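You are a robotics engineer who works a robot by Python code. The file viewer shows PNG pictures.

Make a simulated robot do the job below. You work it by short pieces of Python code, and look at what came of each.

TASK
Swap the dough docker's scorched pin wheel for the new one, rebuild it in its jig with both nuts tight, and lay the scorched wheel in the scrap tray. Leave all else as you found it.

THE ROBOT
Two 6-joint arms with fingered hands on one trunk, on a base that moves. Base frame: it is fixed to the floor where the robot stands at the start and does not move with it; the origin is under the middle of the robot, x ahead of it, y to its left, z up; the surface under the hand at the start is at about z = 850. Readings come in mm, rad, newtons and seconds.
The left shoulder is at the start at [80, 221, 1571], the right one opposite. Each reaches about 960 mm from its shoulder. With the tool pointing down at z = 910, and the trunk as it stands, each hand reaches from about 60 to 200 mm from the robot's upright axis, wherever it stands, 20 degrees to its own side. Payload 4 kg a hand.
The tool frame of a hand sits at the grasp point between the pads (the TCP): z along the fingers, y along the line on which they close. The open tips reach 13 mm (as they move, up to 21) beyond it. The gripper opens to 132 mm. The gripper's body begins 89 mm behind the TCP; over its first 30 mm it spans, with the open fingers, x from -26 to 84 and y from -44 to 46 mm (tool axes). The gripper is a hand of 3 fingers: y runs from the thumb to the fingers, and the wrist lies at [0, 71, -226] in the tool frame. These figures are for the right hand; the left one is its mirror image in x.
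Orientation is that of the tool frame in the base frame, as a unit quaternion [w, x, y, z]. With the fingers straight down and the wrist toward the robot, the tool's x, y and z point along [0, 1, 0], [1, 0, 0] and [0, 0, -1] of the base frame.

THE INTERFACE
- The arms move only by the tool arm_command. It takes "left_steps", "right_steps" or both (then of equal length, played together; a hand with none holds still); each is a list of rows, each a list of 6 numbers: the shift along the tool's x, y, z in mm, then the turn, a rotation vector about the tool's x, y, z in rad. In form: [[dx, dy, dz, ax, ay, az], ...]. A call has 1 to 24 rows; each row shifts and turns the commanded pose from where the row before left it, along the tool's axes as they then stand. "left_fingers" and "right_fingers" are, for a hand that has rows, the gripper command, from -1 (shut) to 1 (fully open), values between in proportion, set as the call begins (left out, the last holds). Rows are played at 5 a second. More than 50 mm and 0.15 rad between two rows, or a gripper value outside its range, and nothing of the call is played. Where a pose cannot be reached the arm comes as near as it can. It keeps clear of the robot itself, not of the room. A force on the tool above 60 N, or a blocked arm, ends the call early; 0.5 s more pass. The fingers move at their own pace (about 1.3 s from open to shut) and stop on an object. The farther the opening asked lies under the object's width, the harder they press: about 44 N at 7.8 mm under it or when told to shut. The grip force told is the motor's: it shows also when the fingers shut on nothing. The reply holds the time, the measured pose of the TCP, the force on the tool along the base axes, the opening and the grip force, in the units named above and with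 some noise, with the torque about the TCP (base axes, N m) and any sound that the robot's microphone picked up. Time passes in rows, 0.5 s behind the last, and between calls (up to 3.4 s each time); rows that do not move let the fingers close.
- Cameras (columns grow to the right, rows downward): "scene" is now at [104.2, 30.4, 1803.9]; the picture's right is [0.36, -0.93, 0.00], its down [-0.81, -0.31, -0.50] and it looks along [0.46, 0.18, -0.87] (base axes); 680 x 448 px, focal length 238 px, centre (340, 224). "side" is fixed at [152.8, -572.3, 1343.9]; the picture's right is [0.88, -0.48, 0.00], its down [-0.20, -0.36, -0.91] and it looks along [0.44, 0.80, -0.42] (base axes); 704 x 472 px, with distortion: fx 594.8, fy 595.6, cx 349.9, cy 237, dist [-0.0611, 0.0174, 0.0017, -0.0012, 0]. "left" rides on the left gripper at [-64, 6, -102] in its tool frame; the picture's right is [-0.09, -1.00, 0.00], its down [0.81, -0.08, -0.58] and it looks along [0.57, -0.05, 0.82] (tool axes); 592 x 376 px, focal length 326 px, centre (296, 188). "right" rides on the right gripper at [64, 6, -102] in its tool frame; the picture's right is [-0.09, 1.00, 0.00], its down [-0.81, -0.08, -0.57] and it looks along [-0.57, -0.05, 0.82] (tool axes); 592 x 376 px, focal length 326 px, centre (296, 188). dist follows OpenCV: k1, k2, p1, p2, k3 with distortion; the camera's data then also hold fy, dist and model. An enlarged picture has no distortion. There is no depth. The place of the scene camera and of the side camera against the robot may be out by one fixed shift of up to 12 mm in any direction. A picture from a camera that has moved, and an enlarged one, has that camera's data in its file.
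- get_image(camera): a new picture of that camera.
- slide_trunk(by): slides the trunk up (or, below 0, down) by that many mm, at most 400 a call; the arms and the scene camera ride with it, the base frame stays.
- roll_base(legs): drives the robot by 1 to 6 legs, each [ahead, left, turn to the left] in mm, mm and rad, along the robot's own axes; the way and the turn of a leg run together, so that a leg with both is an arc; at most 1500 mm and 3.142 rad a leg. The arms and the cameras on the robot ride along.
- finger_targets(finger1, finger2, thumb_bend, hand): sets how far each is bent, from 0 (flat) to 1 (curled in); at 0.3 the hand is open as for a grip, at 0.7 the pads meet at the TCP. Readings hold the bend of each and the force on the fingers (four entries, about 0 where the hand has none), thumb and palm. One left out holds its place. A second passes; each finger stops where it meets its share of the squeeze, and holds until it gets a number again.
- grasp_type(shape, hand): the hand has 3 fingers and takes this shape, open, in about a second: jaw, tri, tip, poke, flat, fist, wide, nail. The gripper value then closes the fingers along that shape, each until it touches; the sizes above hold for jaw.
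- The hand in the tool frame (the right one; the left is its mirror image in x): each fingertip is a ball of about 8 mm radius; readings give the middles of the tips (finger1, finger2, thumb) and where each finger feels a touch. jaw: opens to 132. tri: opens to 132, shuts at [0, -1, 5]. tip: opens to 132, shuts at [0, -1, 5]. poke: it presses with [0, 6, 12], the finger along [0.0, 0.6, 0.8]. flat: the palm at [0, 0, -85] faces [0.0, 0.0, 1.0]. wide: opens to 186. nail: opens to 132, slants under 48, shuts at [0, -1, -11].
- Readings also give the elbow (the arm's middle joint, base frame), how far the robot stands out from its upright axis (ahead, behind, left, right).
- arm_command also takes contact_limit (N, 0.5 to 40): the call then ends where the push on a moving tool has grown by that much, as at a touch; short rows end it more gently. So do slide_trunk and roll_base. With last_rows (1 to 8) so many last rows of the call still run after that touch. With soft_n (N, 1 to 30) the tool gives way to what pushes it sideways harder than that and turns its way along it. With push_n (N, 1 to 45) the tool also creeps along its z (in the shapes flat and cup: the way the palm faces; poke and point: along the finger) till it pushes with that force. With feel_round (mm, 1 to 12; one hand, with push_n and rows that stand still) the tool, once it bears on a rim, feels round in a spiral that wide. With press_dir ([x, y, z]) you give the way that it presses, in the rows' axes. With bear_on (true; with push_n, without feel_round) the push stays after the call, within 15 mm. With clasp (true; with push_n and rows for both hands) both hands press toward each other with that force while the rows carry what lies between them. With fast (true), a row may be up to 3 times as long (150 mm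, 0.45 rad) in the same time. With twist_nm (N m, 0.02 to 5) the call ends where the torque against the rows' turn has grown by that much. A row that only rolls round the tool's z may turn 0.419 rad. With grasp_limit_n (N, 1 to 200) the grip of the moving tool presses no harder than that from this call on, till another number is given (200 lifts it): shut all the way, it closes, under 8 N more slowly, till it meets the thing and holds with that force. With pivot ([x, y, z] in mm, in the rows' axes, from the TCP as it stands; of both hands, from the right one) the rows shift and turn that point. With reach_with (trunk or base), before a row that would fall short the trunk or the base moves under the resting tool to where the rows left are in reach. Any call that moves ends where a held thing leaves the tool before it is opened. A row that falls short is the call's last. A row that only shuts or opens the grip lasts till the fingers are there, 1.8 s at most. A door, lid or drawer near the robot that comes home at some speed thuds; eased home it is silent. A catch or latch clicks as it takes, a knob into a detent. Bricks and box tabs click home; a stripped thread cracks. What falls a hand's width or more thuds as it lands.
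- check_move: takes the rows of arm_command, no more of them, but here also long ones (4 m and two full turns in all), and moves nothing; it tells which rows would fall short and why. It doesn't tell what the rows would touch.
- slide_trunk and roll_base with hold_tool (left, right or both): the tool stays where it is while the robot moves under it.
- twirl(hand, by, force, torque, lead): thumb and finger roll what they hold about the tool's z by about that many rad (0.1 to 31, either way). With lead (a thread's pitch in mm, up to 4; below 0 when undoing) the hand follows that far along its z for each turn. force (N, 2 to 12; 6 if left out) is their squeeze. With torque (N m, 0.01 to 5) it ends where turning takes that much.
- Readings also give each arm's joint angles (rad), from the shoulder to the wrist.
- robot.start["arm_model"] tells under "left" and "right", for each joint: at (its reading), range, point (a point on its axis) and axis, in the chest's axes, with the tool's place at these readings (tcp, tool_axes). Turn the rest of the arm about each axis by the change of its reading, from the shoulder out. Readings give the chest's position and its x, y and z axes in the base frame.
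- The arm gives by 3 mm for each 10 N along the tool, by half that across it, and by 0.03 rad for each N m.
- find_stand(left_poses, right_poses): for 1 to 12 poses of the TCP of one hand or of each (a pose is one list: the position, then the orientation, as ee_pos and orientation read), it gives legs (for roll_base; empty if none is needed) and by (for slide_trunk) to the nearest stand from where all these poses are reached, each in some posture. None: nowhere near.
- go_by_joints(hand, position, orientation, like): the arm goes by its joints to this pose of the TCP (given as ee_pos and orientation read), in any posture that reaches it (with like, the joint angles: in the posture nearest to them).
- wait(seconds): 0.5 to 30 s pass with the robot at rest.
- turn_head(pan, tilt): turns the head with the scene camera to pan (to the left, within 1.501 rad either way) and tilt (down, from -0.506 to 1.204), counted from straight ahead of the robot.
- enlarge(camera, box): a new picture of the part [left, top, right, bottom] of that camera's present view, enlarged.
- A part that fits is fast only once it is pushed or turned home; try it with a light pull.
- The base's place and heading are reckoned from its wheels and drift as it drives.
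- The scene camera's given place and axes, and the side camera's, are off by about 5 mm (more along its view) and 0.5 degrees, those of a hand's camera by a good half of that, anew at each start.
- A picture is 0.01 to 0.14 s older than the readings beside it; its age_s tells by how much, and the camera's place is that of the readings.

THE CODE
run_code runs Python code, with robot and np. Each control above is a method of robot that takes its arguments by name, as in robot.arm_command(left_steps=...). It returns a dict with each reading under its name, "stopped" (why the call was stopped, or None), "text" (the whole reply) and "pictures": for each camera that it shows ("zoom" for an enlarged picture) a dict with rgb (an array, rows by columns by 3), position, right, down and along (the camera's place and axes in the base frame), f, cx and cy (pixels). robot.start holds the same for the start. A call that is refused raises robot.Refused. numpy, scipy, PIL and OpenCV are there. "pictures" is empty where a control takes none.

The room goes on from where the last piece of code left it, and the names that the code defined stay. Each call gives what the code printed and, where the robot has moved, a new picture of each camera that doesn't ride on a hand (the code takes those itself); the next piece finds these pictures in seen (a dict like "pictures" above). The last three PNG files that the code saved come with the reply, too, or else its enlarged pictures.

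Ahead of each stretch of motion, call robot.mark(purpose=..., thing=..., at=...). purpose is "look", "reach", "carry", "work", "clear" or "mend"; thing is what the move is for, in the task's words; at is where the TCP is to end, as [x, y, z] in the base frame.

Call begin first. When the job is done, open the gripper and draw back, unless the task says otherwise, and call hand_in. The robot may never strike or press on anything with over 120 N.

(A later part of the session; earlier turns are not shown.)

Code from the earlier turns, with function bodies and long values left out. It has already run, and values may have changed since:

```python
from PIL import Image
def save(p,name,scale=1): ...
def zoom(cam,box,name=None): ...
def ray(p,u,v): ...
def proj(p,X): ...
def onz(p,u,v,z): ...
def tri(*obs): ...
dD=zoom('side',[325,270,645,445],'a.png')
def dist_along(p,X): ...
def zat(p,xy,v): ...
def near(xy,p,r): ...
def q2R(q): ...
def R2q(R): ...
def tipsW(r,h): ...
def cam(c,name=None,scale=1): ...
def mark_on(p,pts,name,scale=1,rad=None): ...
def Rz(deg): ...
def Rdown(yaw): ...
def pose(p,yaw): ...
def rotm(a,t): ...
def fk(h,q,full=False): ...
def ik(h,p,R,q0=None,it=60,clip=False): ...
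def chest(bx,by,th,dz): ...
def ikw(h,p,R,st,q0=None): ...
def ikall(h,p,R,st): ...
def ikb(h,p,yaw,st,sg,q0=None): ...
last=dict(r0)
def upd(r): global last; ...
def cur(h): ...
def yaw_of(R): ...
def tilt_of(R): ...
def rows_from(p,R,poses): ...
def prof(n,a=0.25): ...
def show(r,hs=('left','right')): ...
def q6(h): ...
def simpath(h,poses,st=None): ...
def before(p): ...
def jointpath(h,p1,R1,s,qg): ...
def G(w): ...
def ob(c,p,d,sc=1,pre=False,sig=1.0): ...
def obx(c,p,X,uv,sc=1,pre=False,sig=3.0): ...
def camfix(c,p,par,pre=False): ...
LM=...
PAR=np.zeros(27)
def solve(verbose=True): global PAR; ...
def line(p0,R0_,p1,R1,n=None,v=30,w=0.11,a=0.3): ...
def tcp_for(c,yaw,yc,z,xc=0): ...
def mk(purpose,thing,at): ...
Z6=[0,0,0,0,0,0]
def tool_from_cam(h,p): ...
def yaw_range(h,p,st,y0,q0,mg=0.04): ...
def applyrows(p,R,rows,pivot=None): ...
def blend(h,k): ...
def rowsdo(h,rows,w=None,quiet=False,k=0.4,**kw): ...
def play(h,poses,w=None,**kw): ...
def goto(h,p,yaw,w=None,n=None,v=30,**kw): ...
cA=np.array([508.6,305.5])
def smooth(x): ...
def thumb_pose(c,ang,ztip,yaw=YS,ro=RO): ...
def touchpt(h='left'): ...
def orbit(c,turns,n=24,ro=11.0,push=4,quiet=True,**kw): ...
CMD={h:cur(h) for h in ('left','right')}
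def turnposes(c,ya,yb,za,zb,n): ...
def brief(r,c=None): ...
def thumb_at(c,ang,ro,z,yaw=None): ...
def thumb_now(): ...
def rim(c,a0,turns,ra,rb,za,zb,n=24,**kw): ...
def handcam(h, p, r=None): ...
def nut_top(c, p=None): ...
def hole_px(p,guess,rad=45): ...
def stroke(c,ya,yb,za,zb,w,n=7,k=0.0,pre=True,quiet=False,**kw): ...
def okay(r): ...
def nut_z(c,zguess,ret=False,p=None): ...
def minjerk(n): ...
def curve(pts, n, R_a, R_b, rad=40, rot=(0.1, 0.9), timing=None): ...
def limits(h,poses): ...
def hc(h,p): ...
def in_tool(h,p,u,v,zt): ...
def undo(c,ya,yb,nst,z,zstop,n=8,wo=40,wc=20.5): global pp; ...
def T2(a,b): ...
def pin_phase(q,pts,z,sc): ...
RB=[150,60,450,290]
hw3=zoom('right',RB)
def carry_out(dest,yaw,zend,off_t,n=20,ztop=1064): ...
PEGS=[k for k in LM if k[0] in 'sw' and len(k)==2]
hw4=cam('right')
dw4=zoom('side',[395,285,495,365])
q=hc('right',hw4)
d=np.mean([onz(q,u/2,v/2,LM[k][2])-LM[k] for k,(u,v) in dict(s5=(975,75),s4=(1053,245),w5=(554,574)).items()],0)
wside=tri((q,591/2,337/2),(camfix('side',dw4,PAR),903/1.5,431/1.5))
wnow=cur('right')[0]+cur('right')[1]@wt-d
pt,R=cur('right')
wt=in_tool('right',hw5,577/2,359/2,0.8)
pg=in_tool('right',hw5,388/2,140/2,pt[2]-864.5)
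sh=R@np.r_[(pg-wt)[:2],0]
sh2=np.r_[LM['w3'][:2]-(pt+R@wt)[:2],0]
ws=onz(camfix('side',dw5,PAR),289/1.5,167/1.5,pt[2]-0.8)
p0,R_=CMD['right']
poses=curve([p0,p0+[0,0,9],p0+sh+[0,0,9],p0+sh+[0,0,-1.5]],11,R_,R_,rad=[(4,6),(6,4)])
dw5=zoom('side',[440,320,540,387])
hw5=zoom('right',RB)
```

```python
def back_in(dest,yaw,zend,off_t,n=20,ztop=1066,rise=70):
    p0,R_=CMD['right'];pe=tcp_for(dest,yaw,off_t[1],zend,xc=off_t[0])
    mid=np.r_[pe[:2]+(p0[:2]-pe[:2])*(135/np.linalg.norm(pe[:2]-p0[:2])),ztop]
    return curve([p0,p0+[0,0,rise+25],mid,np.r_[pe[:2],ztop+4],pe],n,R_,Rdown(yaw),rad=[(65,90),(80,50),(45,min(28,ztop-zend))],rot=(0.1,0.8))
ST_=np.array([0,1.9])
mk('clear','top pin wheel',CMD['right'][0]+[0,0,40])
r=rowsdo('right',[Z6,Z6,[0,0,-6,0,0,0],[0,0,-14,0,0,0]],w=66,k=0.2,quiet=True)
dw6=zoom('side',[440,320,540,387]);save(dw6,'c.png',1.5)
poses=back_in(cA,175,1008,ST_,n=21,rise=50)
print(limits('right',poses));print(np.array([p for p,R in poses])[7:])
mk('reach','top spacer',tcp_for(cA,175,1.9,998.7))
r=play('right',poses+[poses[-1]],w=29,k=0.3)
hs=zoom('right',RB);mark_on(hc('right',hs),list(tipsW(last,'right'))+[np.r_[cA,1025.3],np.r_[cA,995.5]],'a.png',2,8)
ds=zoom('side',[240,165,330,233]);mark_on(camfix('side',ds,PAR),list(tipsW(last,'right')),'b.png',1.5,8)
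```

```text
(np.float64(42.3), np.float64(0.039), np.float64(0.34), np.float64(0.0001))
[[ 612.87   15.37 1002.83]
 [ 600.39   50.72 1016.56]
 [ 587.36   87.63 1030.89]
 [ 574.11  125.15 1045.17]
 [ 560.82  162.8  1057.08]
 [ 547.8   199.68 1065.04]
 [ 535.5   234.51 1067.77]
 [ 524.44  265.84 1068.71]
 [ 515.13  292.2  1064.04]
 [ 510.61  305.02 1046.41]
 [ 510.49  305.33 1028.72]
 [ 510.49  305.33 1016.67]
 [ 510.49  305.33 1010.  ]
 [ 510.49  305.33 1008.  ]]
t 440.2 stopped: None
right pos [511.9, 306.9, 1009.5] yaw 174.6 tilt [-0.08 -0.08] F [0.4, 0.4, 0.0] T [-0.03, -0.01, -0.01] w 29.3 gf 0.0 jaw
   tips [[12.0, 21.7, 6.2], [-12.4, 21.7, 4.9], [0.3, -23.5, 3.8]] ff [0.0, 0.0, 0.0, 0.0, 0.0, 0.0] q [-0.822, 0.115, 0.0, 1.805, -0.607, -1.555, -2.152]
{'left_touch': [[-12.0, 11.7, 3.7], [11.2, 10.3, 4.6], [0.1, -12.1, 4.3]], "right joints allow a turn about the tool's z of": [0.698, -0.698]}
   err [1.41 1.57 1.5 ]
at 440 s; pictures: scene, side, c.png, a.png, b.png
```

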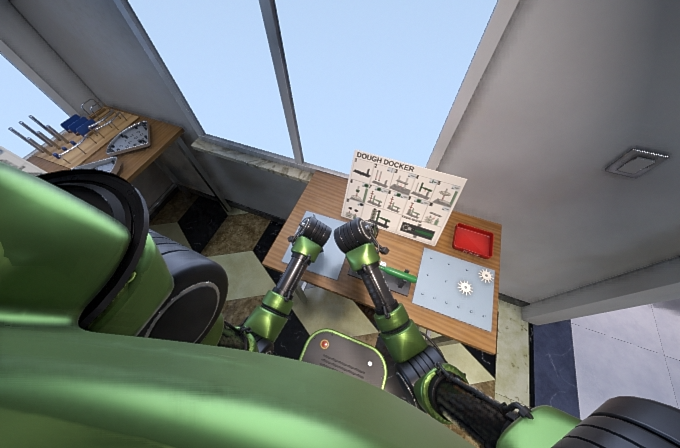

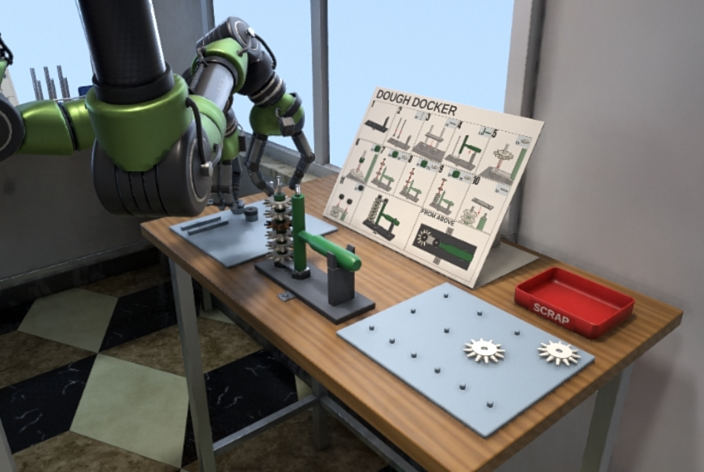

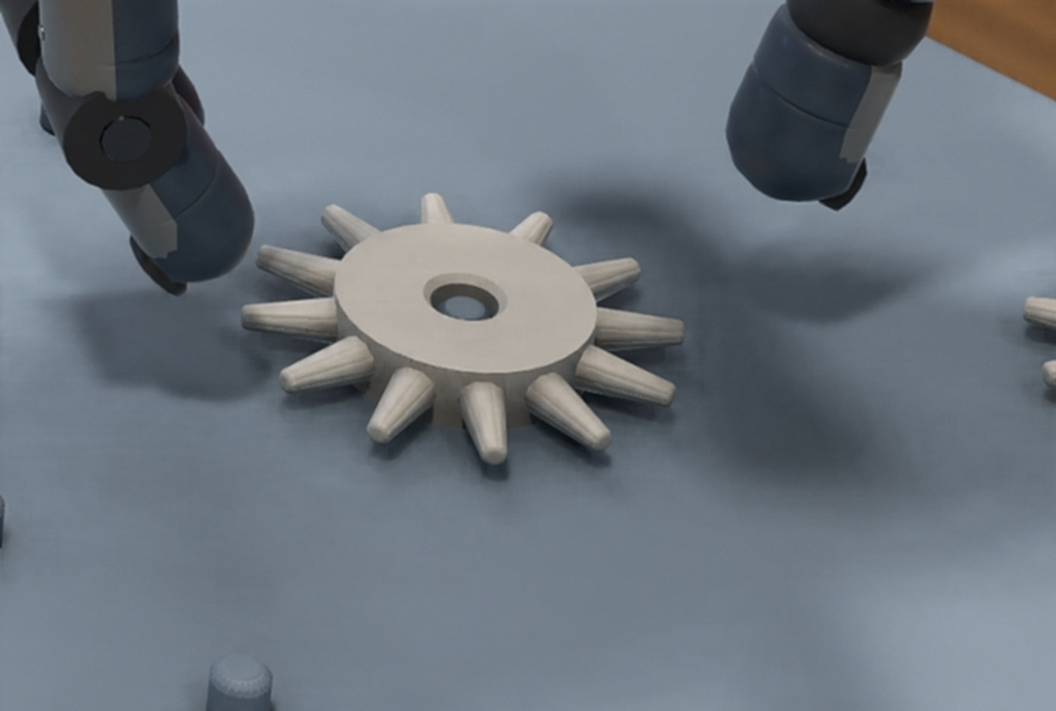

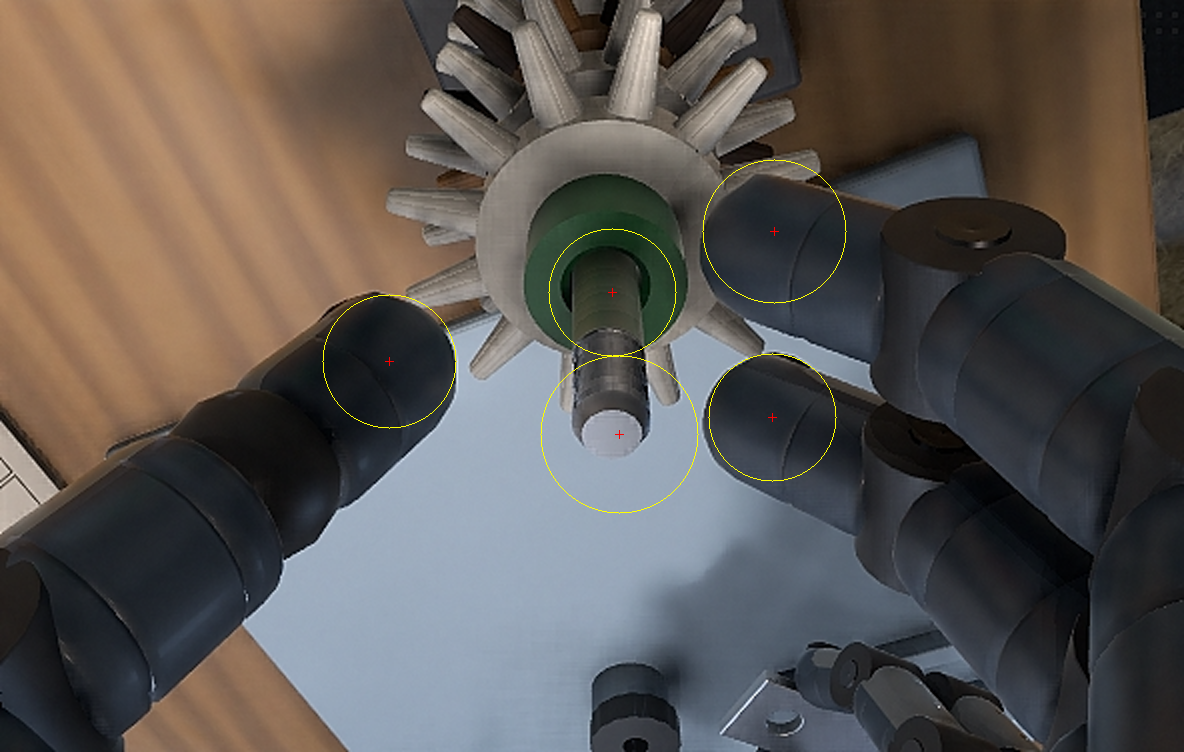

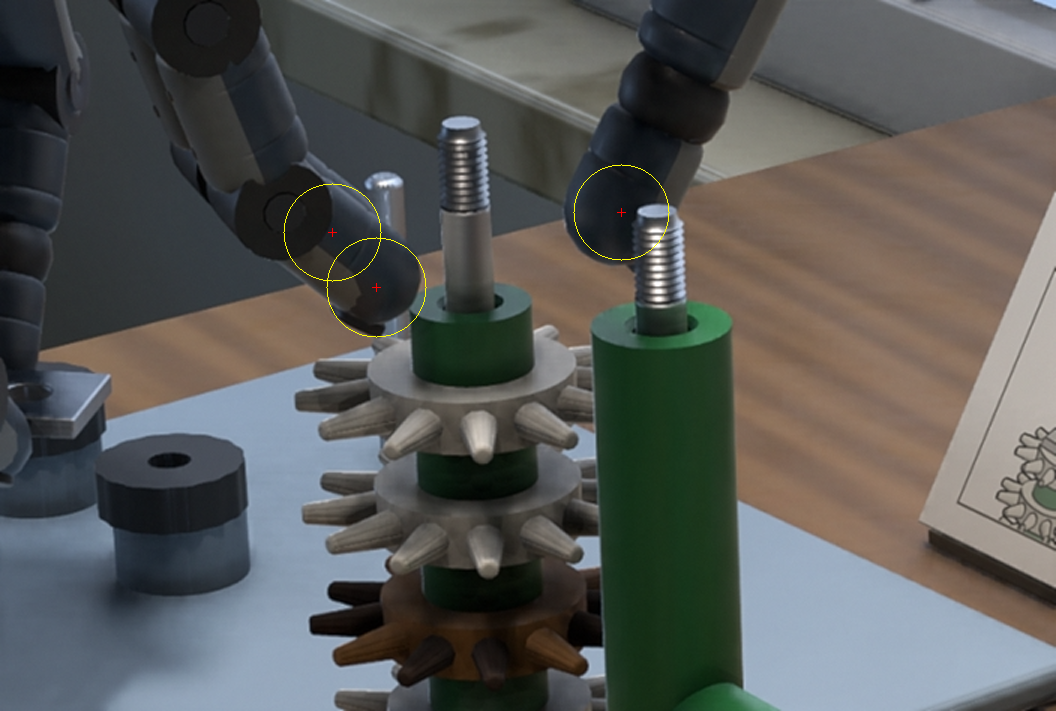

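```python
def nudge_to(h,obj_t,want_t,dz,n=4,maxsh=5,**kw):
    # shift so that a thing seen at obj_t (tool frame) comes to want_t, and go down by dz
    p0,R_=CMD[h];sh=R_@np.r_[np.array(obj_t[:2])-np.array(want_t[:2]),0];sh[2]=0
    print('shift',sh,'dz',dz);assert np.linalg.norm(sh)<maxsh
    s_=prof(n,0.35);poses=[(p0+sh*min(1,1.8*x)+[0,0,dz*x],R_) for x in s_]
    return play(h,poses,**kw)
st=in_tool('right',hs,605/2,290/2,13.7);bt=in_tool('right',hs,611/2,433/2,-16.1);print(st,bt)
r=nudge_to('right',st,ST_,998.8-1009.2,k=0.2,contact_limit=2.5)
ds1=zoom('side',[240,165,330,233])
r=rowsdo('right',[Z6]*3,w=0,grasp_limit_n=7,k=0.2)
hs2=zoom('right',RB);save(hs2,'a.png',2)
ds2=zoom('side',[240,165,330,233]);Image.fromarray(np.hstack([ds1['rgb'],ds2['rgb']]).astype(np.uint8)).save('b.png')
```

```text
[ 2.12  2.37 13.7 ] [  2.06   2.39 -16.1 ]
shift [-0.66 -2.07  0.  ] dz -10.400000000000091
t 441.4 stopped: None
right pos [511.3, 305.4, 1000.0] yaw 174.6 tilt [-0.08 -0.08] F [0.3, 0.0, -0.1] T [0.0, -0.01, 0.02] w 29.3 gf 0.0 jaw
   tips [[12.0, 21.7, 6.2], [-12.4, 21.7, 4.9], [0.3, -23.5, 3.8]] ff [0.1, 0.1, 0.0, 0.0, 0.0, 0.0] q [-0.82, 0.105, 0.0, 1.789, -0.607, -1.532, -2.138]
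{'left_touch': [[-11.8, 12.0, 3.9], [10.9, 11.3, 5.9], [-0.3, -12.2, 4.5]], "right joints allow a turn about the tool's z of": [0.698, -0.698]}
   err [1.04 1.67 1.95]
t 442.9 stopped: None
right pos [511.2, 305.2, 999.8] yaw 174.6 tilt [-0.08 -0.08] F [0.3, -1.1, 0.4] T [0.0, 0.0, -0.03] w 10.6 gf 6.9 jaw
   tips [[12.3, 14.4, 5.8], [-12.2, 13.9, 4.6], [-0.3, -12.1, 3.0]] ff [3.8, 2.9, 0.2, 0.2, 6.2, 0.1] q [-0.82, 0.105, 0.0, 1.789, -0.607, -1.532, -2.138]
{'left_mean force': [0.04, 0.09, -0.77], 'left_touch': [[-12.3, 12.6, 4.0], [9.9, 11.5, 5.2], [-0.9, -11.4, 3.8]], 'right_mean force': [0.08, -0.05, 0.5], 'right_touch': [[7.2, 9.8, 4.7], [-7.5, 10.7, 4.5], [-0.5, -5.5, 4.4]], "right joints allow a turn about the tool's z of": [0.698, -0.698]}
   err [0.73 1.13 1.36]
at 443 s; pictures: scene, side, a.png, b.png
```

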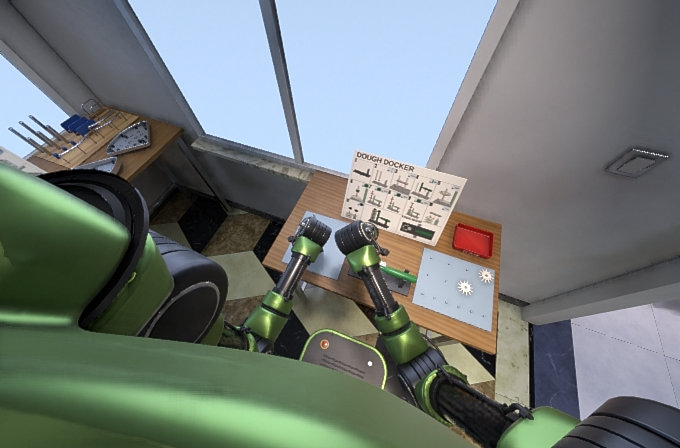

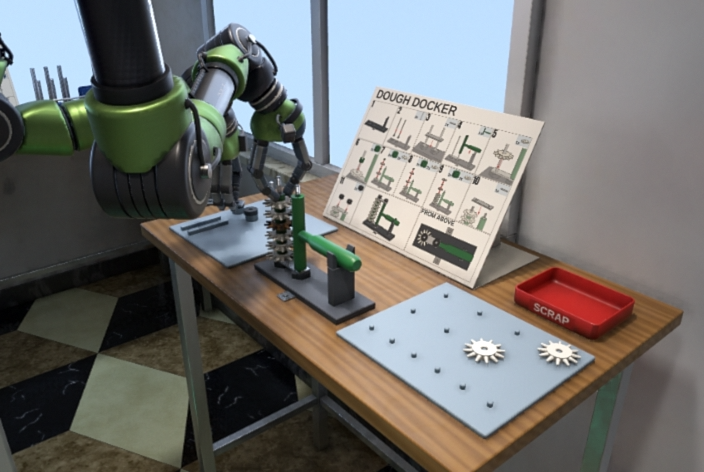

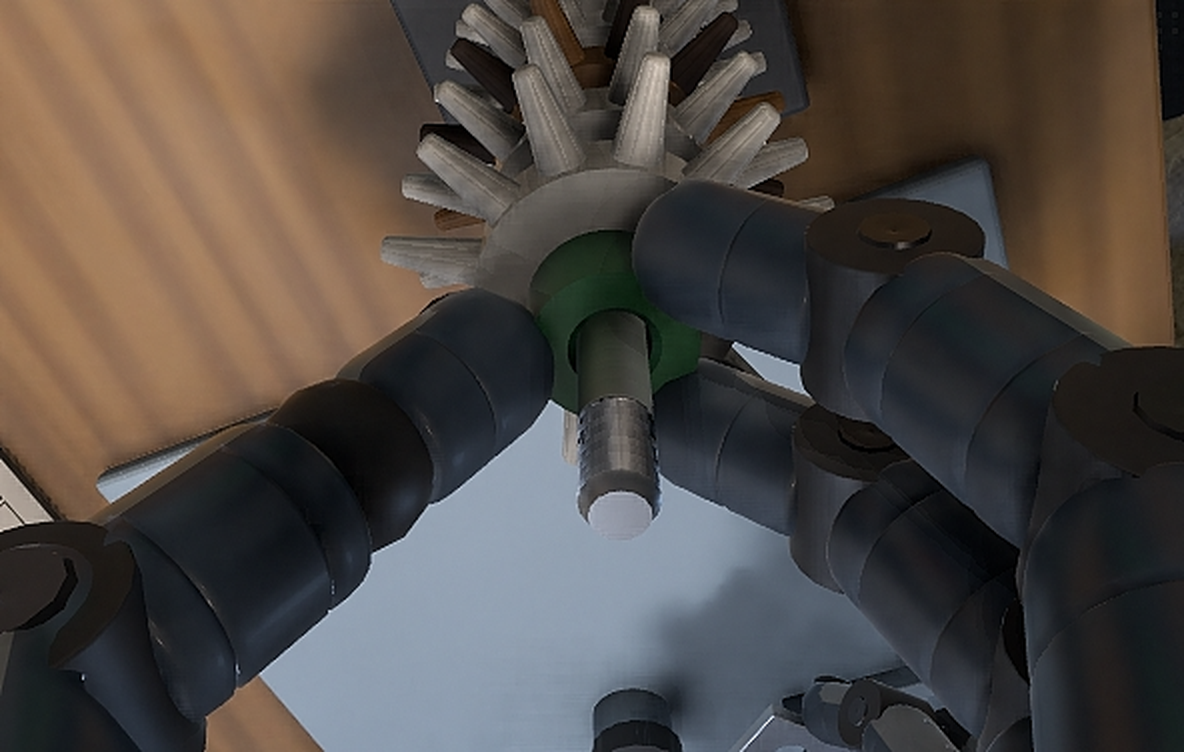

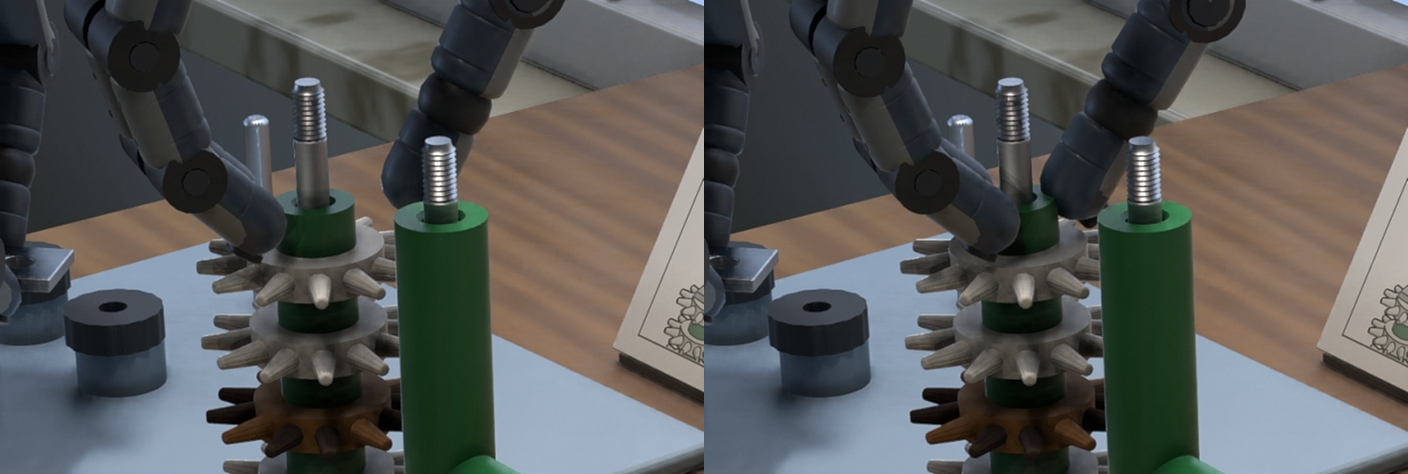

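```python
p0,R_=CMD['right']
mk('carry','top spacer',np.r_[LM['w2'][:2],873])
r=play('right',line(p0,R_,p0+[0,0,54],R_,n=10,a=0.35),k=0.3,contact_limit=4)
hs3=zoom('right',RB);save(hs3,'a.png',2)
ds3=zoom('side',[240,140,330,218]);save(ds3,'b.png',1.5)
```

```text
t 446.0 stopped: None
right pos [513.0, 306.1, 1053.0] yaw 174.6 tilt [0.08 0.08] F [-1.1, -0.1, -0.8] T [0.03, 0.01, 0.01] w 10.5 gf 7.1 jaw
   tips [[11.6, 14.2, 5.6], [-12.2, 13.9, 4.6], [0.9, -12.3, 3.8]] ff [4.5, 3.0, 0.1, 0.0, 6.8, 0.0] q [-0.819, 0.145, 0.0, 1.899, -0.609, -1.655, -2.225]
{'left_touch': [[-12.3, 12.2, 3.9], [11.0, 11.3, 5.0], [0.1, -13.2, 3.0]], 'right_touch': [[7.4, 10.1, 6.1], [-7.3, 8.5, 5.1], [-0.7, -6.2, 4.7]], "right joints allow a turn about the tool's z of": [0.524, -0.698]}
   err [2.39 1.81 0.29]
at 446 s; pictures: scene, side, a.png, b.png
```

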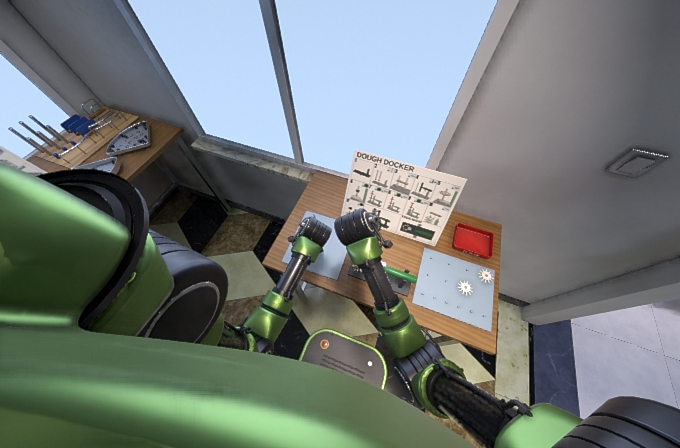

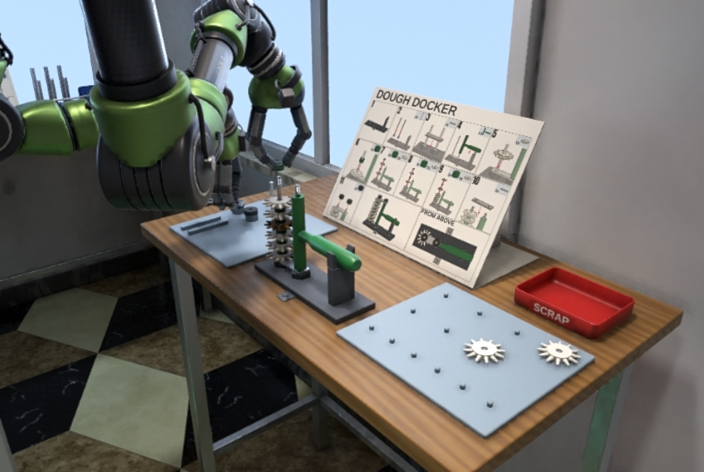

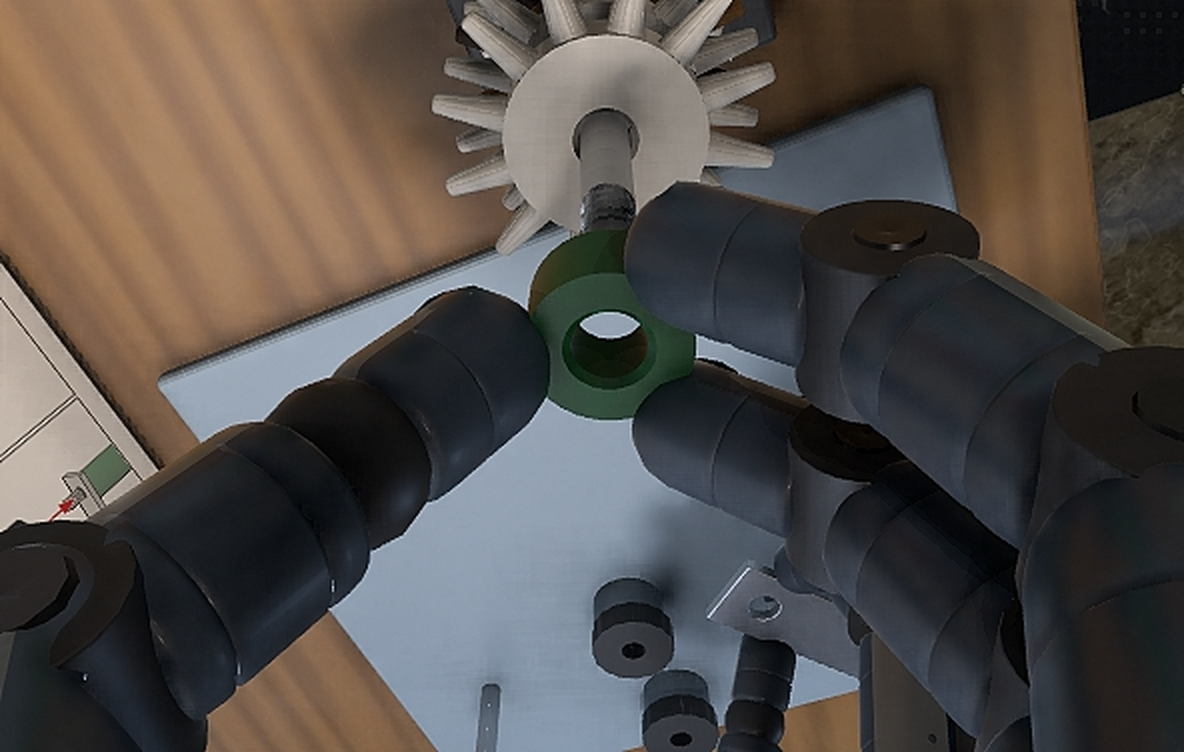

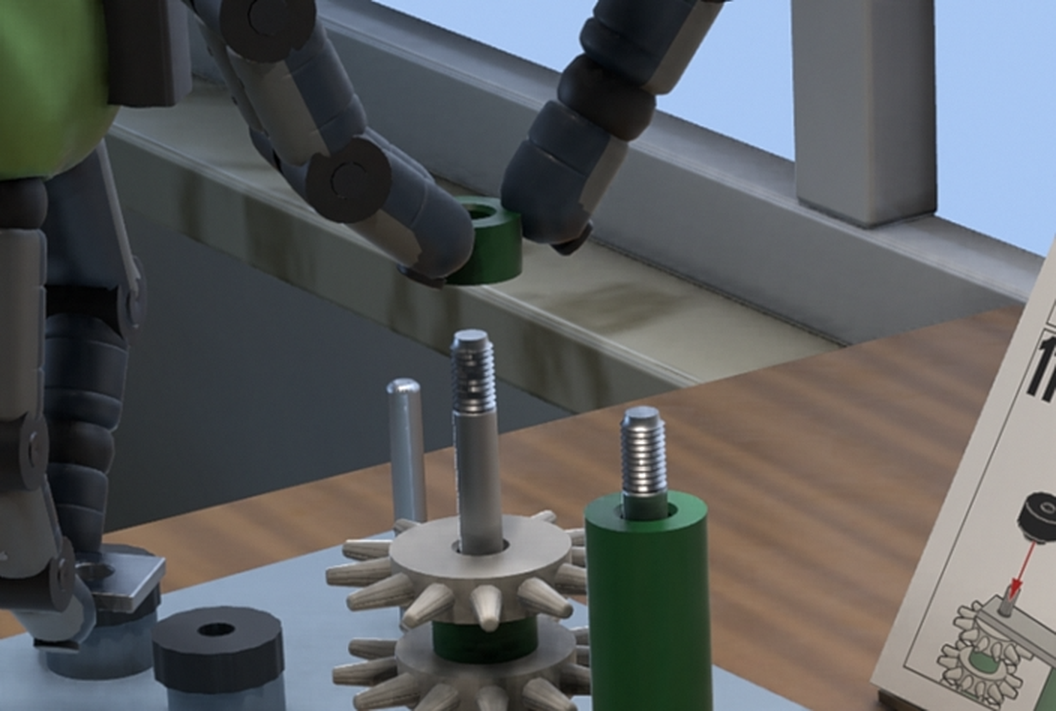

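```python
print(pin_phase(hc('right',hs3),[(435,102),(447,65),(464,19),(771,72),(771,156),(755,36),(449,187),(499,247)],979.5,2))
st=in_tool('right',hs3,609/2,349/2,3.5);print(st)
poses=carry_out(LM['w2'],160,890,st,n=19)
print(limits('right',poses))
r=play('right',poses+[poses[-1]],k=0.3)
def pegview(k,zoomside=True):
    global hq,dq
    hq=zoom('right',RB);mark_on(hc('right',hq),[LM[j]+[0,0,1.3] for j in PEGS],'a.png',2)
    q=camfix('side',dD,PAR);S=seen['side']
    u,v=proj(dict(S,fy=595.6),LM[k]+[-8,8,12])
    dq=zoom('side',[int(u-45),int(v-32),int(u+45),int(v+28)]);mark_on(camfix('side',dq,PAR),[LM[k]+[0,0,z] for z in (1.3,10,20,30)],'b.png',1.5)
pegview('w2')
```

```text
(array([509.72, 306.41]), np.float64(28.867721111511067), np.float64(10.126056857223492))
[-0.13  2.48  3.5 ]
(np.float64(38.0), np.float64(0.033), np.float64(0.34), np.float64(0.0))
t 450.3 stopped: None
right pos [636.5, -8.7, 889.5] yaw 159.9 tilt [-0.23  0.12] F [-0.5, 0.1, -1.0] T [0.01, 0.01, -0.01] w 9.9 gf 6.4 jaw
   tips [[11.6, 14.2, 5.6], [-11.4, 13.5, 4.5], [0.9, -12.3, 3.8]] ff [3.5, 3.2, 0.1, 0.0, 5.7, 0.0] q [0.035, -0.065, 0.0, 1.66, -0.37, -0.993, -2.539]
{'left_touch': [[-12.0, 11.7, 4.1], [11.1, 11.1, 5.1], [-0.5, -11.9, 4.7]], 'right_touch': [[7.4, 9.0, 4.3], [-6.6, 9.3, 4.4], [-0.2, -5.9, 6.1]], "right joints allow a turn about the tool's z of": [1.745, -0.175]}
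   err [ 0.28 -0.11 -0.5 ]
at 450 s; pictures: scene, side, a.png, b.png
```

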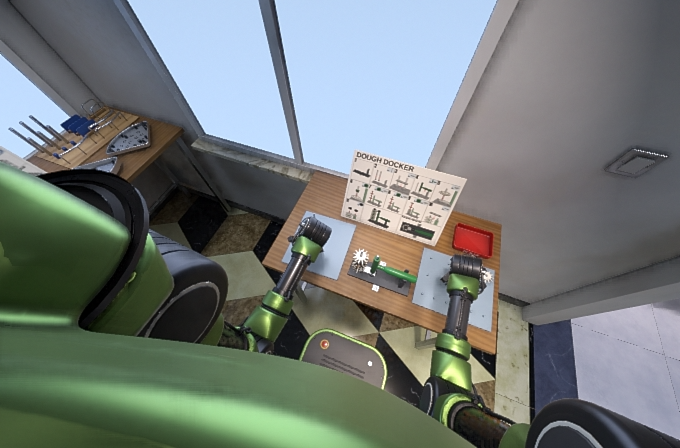

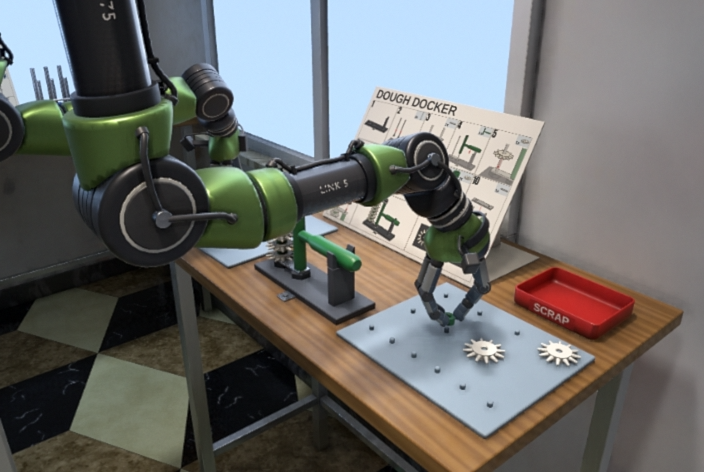

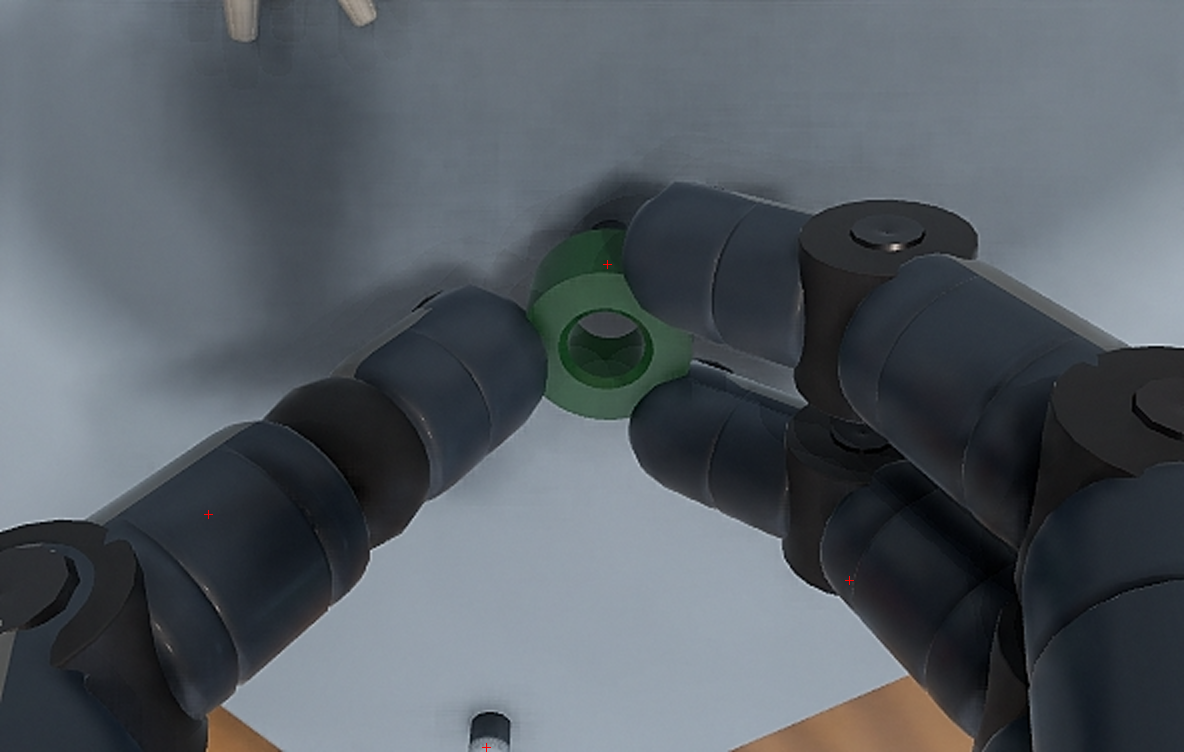

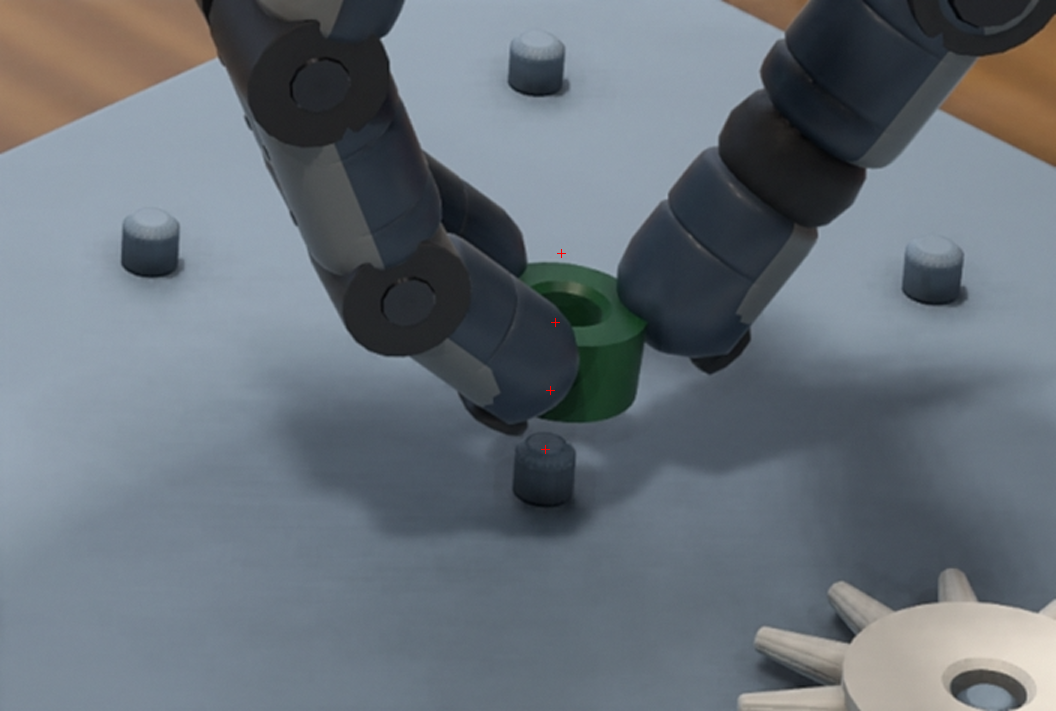

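```python
pt,R=cur('right');q=hc('right',hq);qd=camfix('side',dq,PAR)
st=in_tool('right',hq,606/2,349/2,3.5);print('spacer tool',st,'world',pt+R@st)
print('spacer tri',tri((q,606/2,349/2),(qd,568/1.5,304/1.5)))
print('peg edge predicted',2*proj(q,np.r_[LM['w2'][:2],857.3]+R@[4,0,0]))
print('peg side',onz(qd,545/1.5,443/1.5,865.3),LM['w2'])
print('spacer side at 886',onz(qd,568/1.5,304/1.5,886))
```

```text
spacer tool [-0.1   2.13  3.5 ] world [634.52  -7.86 886.01]
spacer tri (array([634.81,  -8.12, 885.78]), [0.43, 0.43])
peg edge predicted [603.45 213.34]
peg side [633.68  -7.82 865.3 ] [633.94  -7.61 863.11]
spacer side at 886 [634.71  -8.87 886.  ]
at 450 s; pictures: none, as the robot has not moved
```

```python
def lower(sh,dz,n=6,h='right',cl=3,k=0.3,**kw):
    p0,R_=CMD[h];sh=np.r_[sh[:2],0];assert np.linalg.norm(sh)<5
    poses=[(p0+sh*min(1,3.5*x)+[0,0,dz*x],R_) for x in prof(n,0.4)]
    return play(h,poses,contact_limit=cl,k=k,**kw)
r=lower([-0.9,1.3],-18.5)
pegview('w2')
```

```text
t 452.4 stopped: stopped in row 6 (right hand): the force on the tool changed by as much as was asked; the commanded pose now lies on the row's line, as far along as the tool got
right pos [636.6, -8.4, 874.4] yaw 159.9 tilt [-0.23  0.12] F [-0.3, 0.3, 1.5] T [0.03, 0.0, -0.01] w 9.9 gf 7.2 jaw
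   tips [[11.6, 14.2, 5.6], [-11.4, 13.5, 4.5], [0.9, -12.3, 3.8]] ff [3.8, 3.5, 0.0, 0.0, 6.6, 0.0] q [0.031, -0.061, 0.0, 1.607, -0.384, -0.949, -2.515]
{'left_touch': [[-12.2, 11.8, 3.7], [11.4, 10.8, 4.8], [0.0, -12.0, 2.9]], 'right_touch': [[7.0, 9.7, 4.5], [-6.5, 9.0, 5.3], [-0.3, -5.8, 5.6]], "right joints allow a turn about the tool's z of": [1.92, -0.175], 'stopped in row 6 (right hand)': "the force on the tool changed by as much as was asked; the commanded pose now lies on the row's line, as far along as the tool got"}
   err [ 1.2  -1.08  3.05]
at 452 s; pictures: scene, side, a.png, b.png
```

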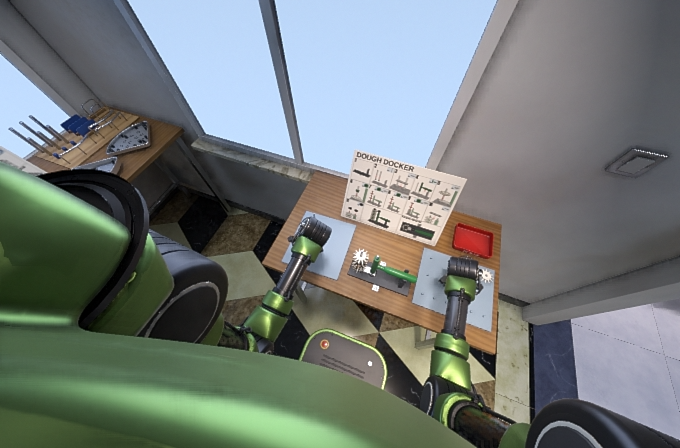

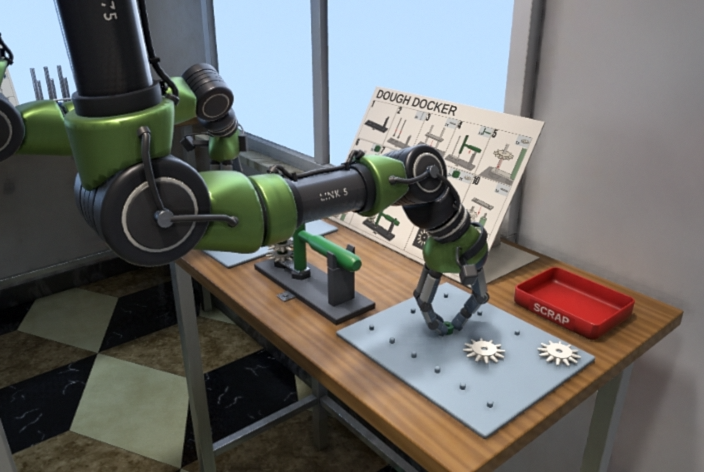

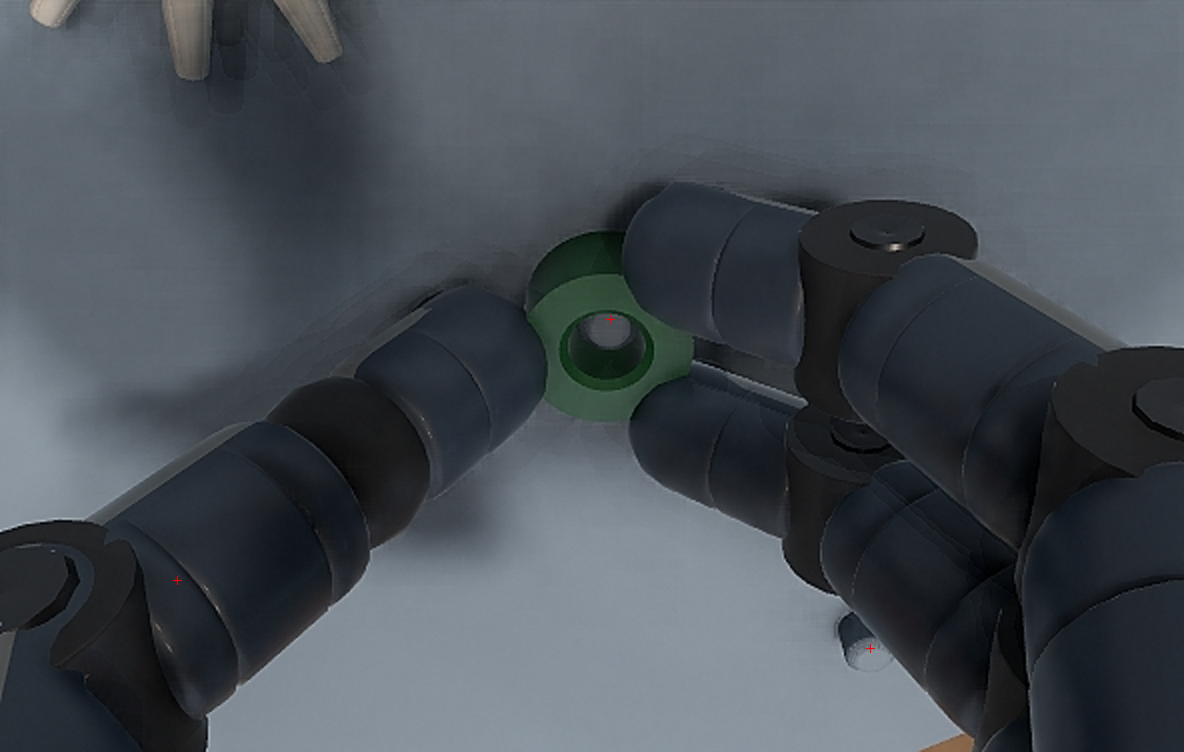

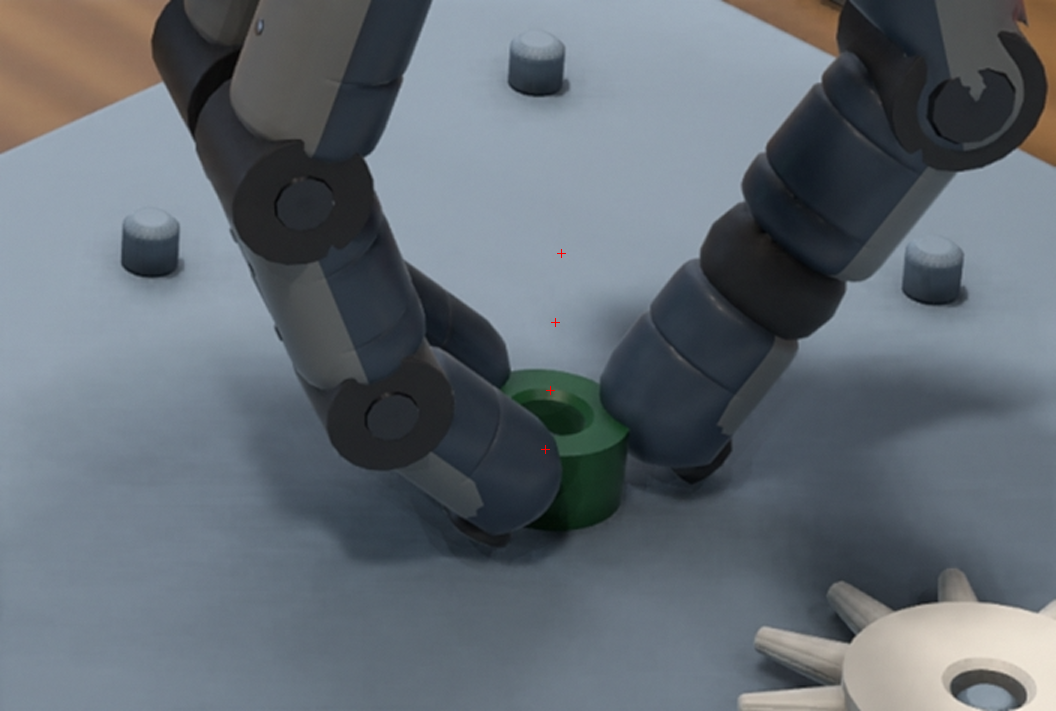

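```python
def go_back(dest_z,off_t,w,yaw=175,n=22,dest=None):
    dest=cA if dest is None else dest
    poses=back_in(dest,yaw,dest_z,off_t,n=n,rise=60)
    p0,R_=CMD['right'];poses=[(p0+[0,0,0.3],R_)]+poses+[poses[-1]]
    lim=limits('right',poses);print(lim);assert lim[0]<50 and lim[2]>0.05
    return play('right',poses,w=w,k=0.4)
def stackview(zt):
    global hq,dq
    hq=zoom('right',RB);mark_on(hc('right',hq),[np.r_[cA,1025.3],np.r_[cA,zt]],'a.png',2)
    dq=zoom('side',[232,165,342,248]);mark_on(camfix('side',dq,PAR),list(tipsW(last,'right')),'b.png',1.5,8)
CMD['right']=(CMD['right'][0]+[-0.6,0.5,-0.7],CMD['right'][1])
WT=np.array([0.3,-1.7])
mk('reach','second pin wheel',tcp_for(cA,175,-1.7,984.3))
r=go_back(985.5,WT,68)
stackview(983.5)
```

```text
(np.float64(38.6), np.float64(0.029), np.float64(0.34), np.float64(0.0001))
t 458.4 stopped: None
right pos [507.8, 308.2, 984.3] yaw 174.9 tilt [0.17 0.15] F [0.6, -0.1, 0.2] T [0.02, 0.01, 0.0] w 67.2 gf 0.0 jaw
   tips [[12.4, 40.0, 4.6], [-12.2, 42.1, 5.2], [0.5, -42.6, 4.1]] ff [0.0, 0.0, 0.0, 0.1, 0.0, 0.1] q [-0.834, 0.093, 0.0, 1.758, -0.614, -1.497, -2.107]
{'left_touch': [[-12.0, 12.3, 4.5], [11.2, 10.6, 4.6], [-0.3, -12.6, 3.7]], "right joints allow a turn about the tool's z of": [0.873, -0.698]}
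   err [ 0.87  2.25 -1.2 ]
at 458 s; pictures: scene, side, a.png, b.png
```

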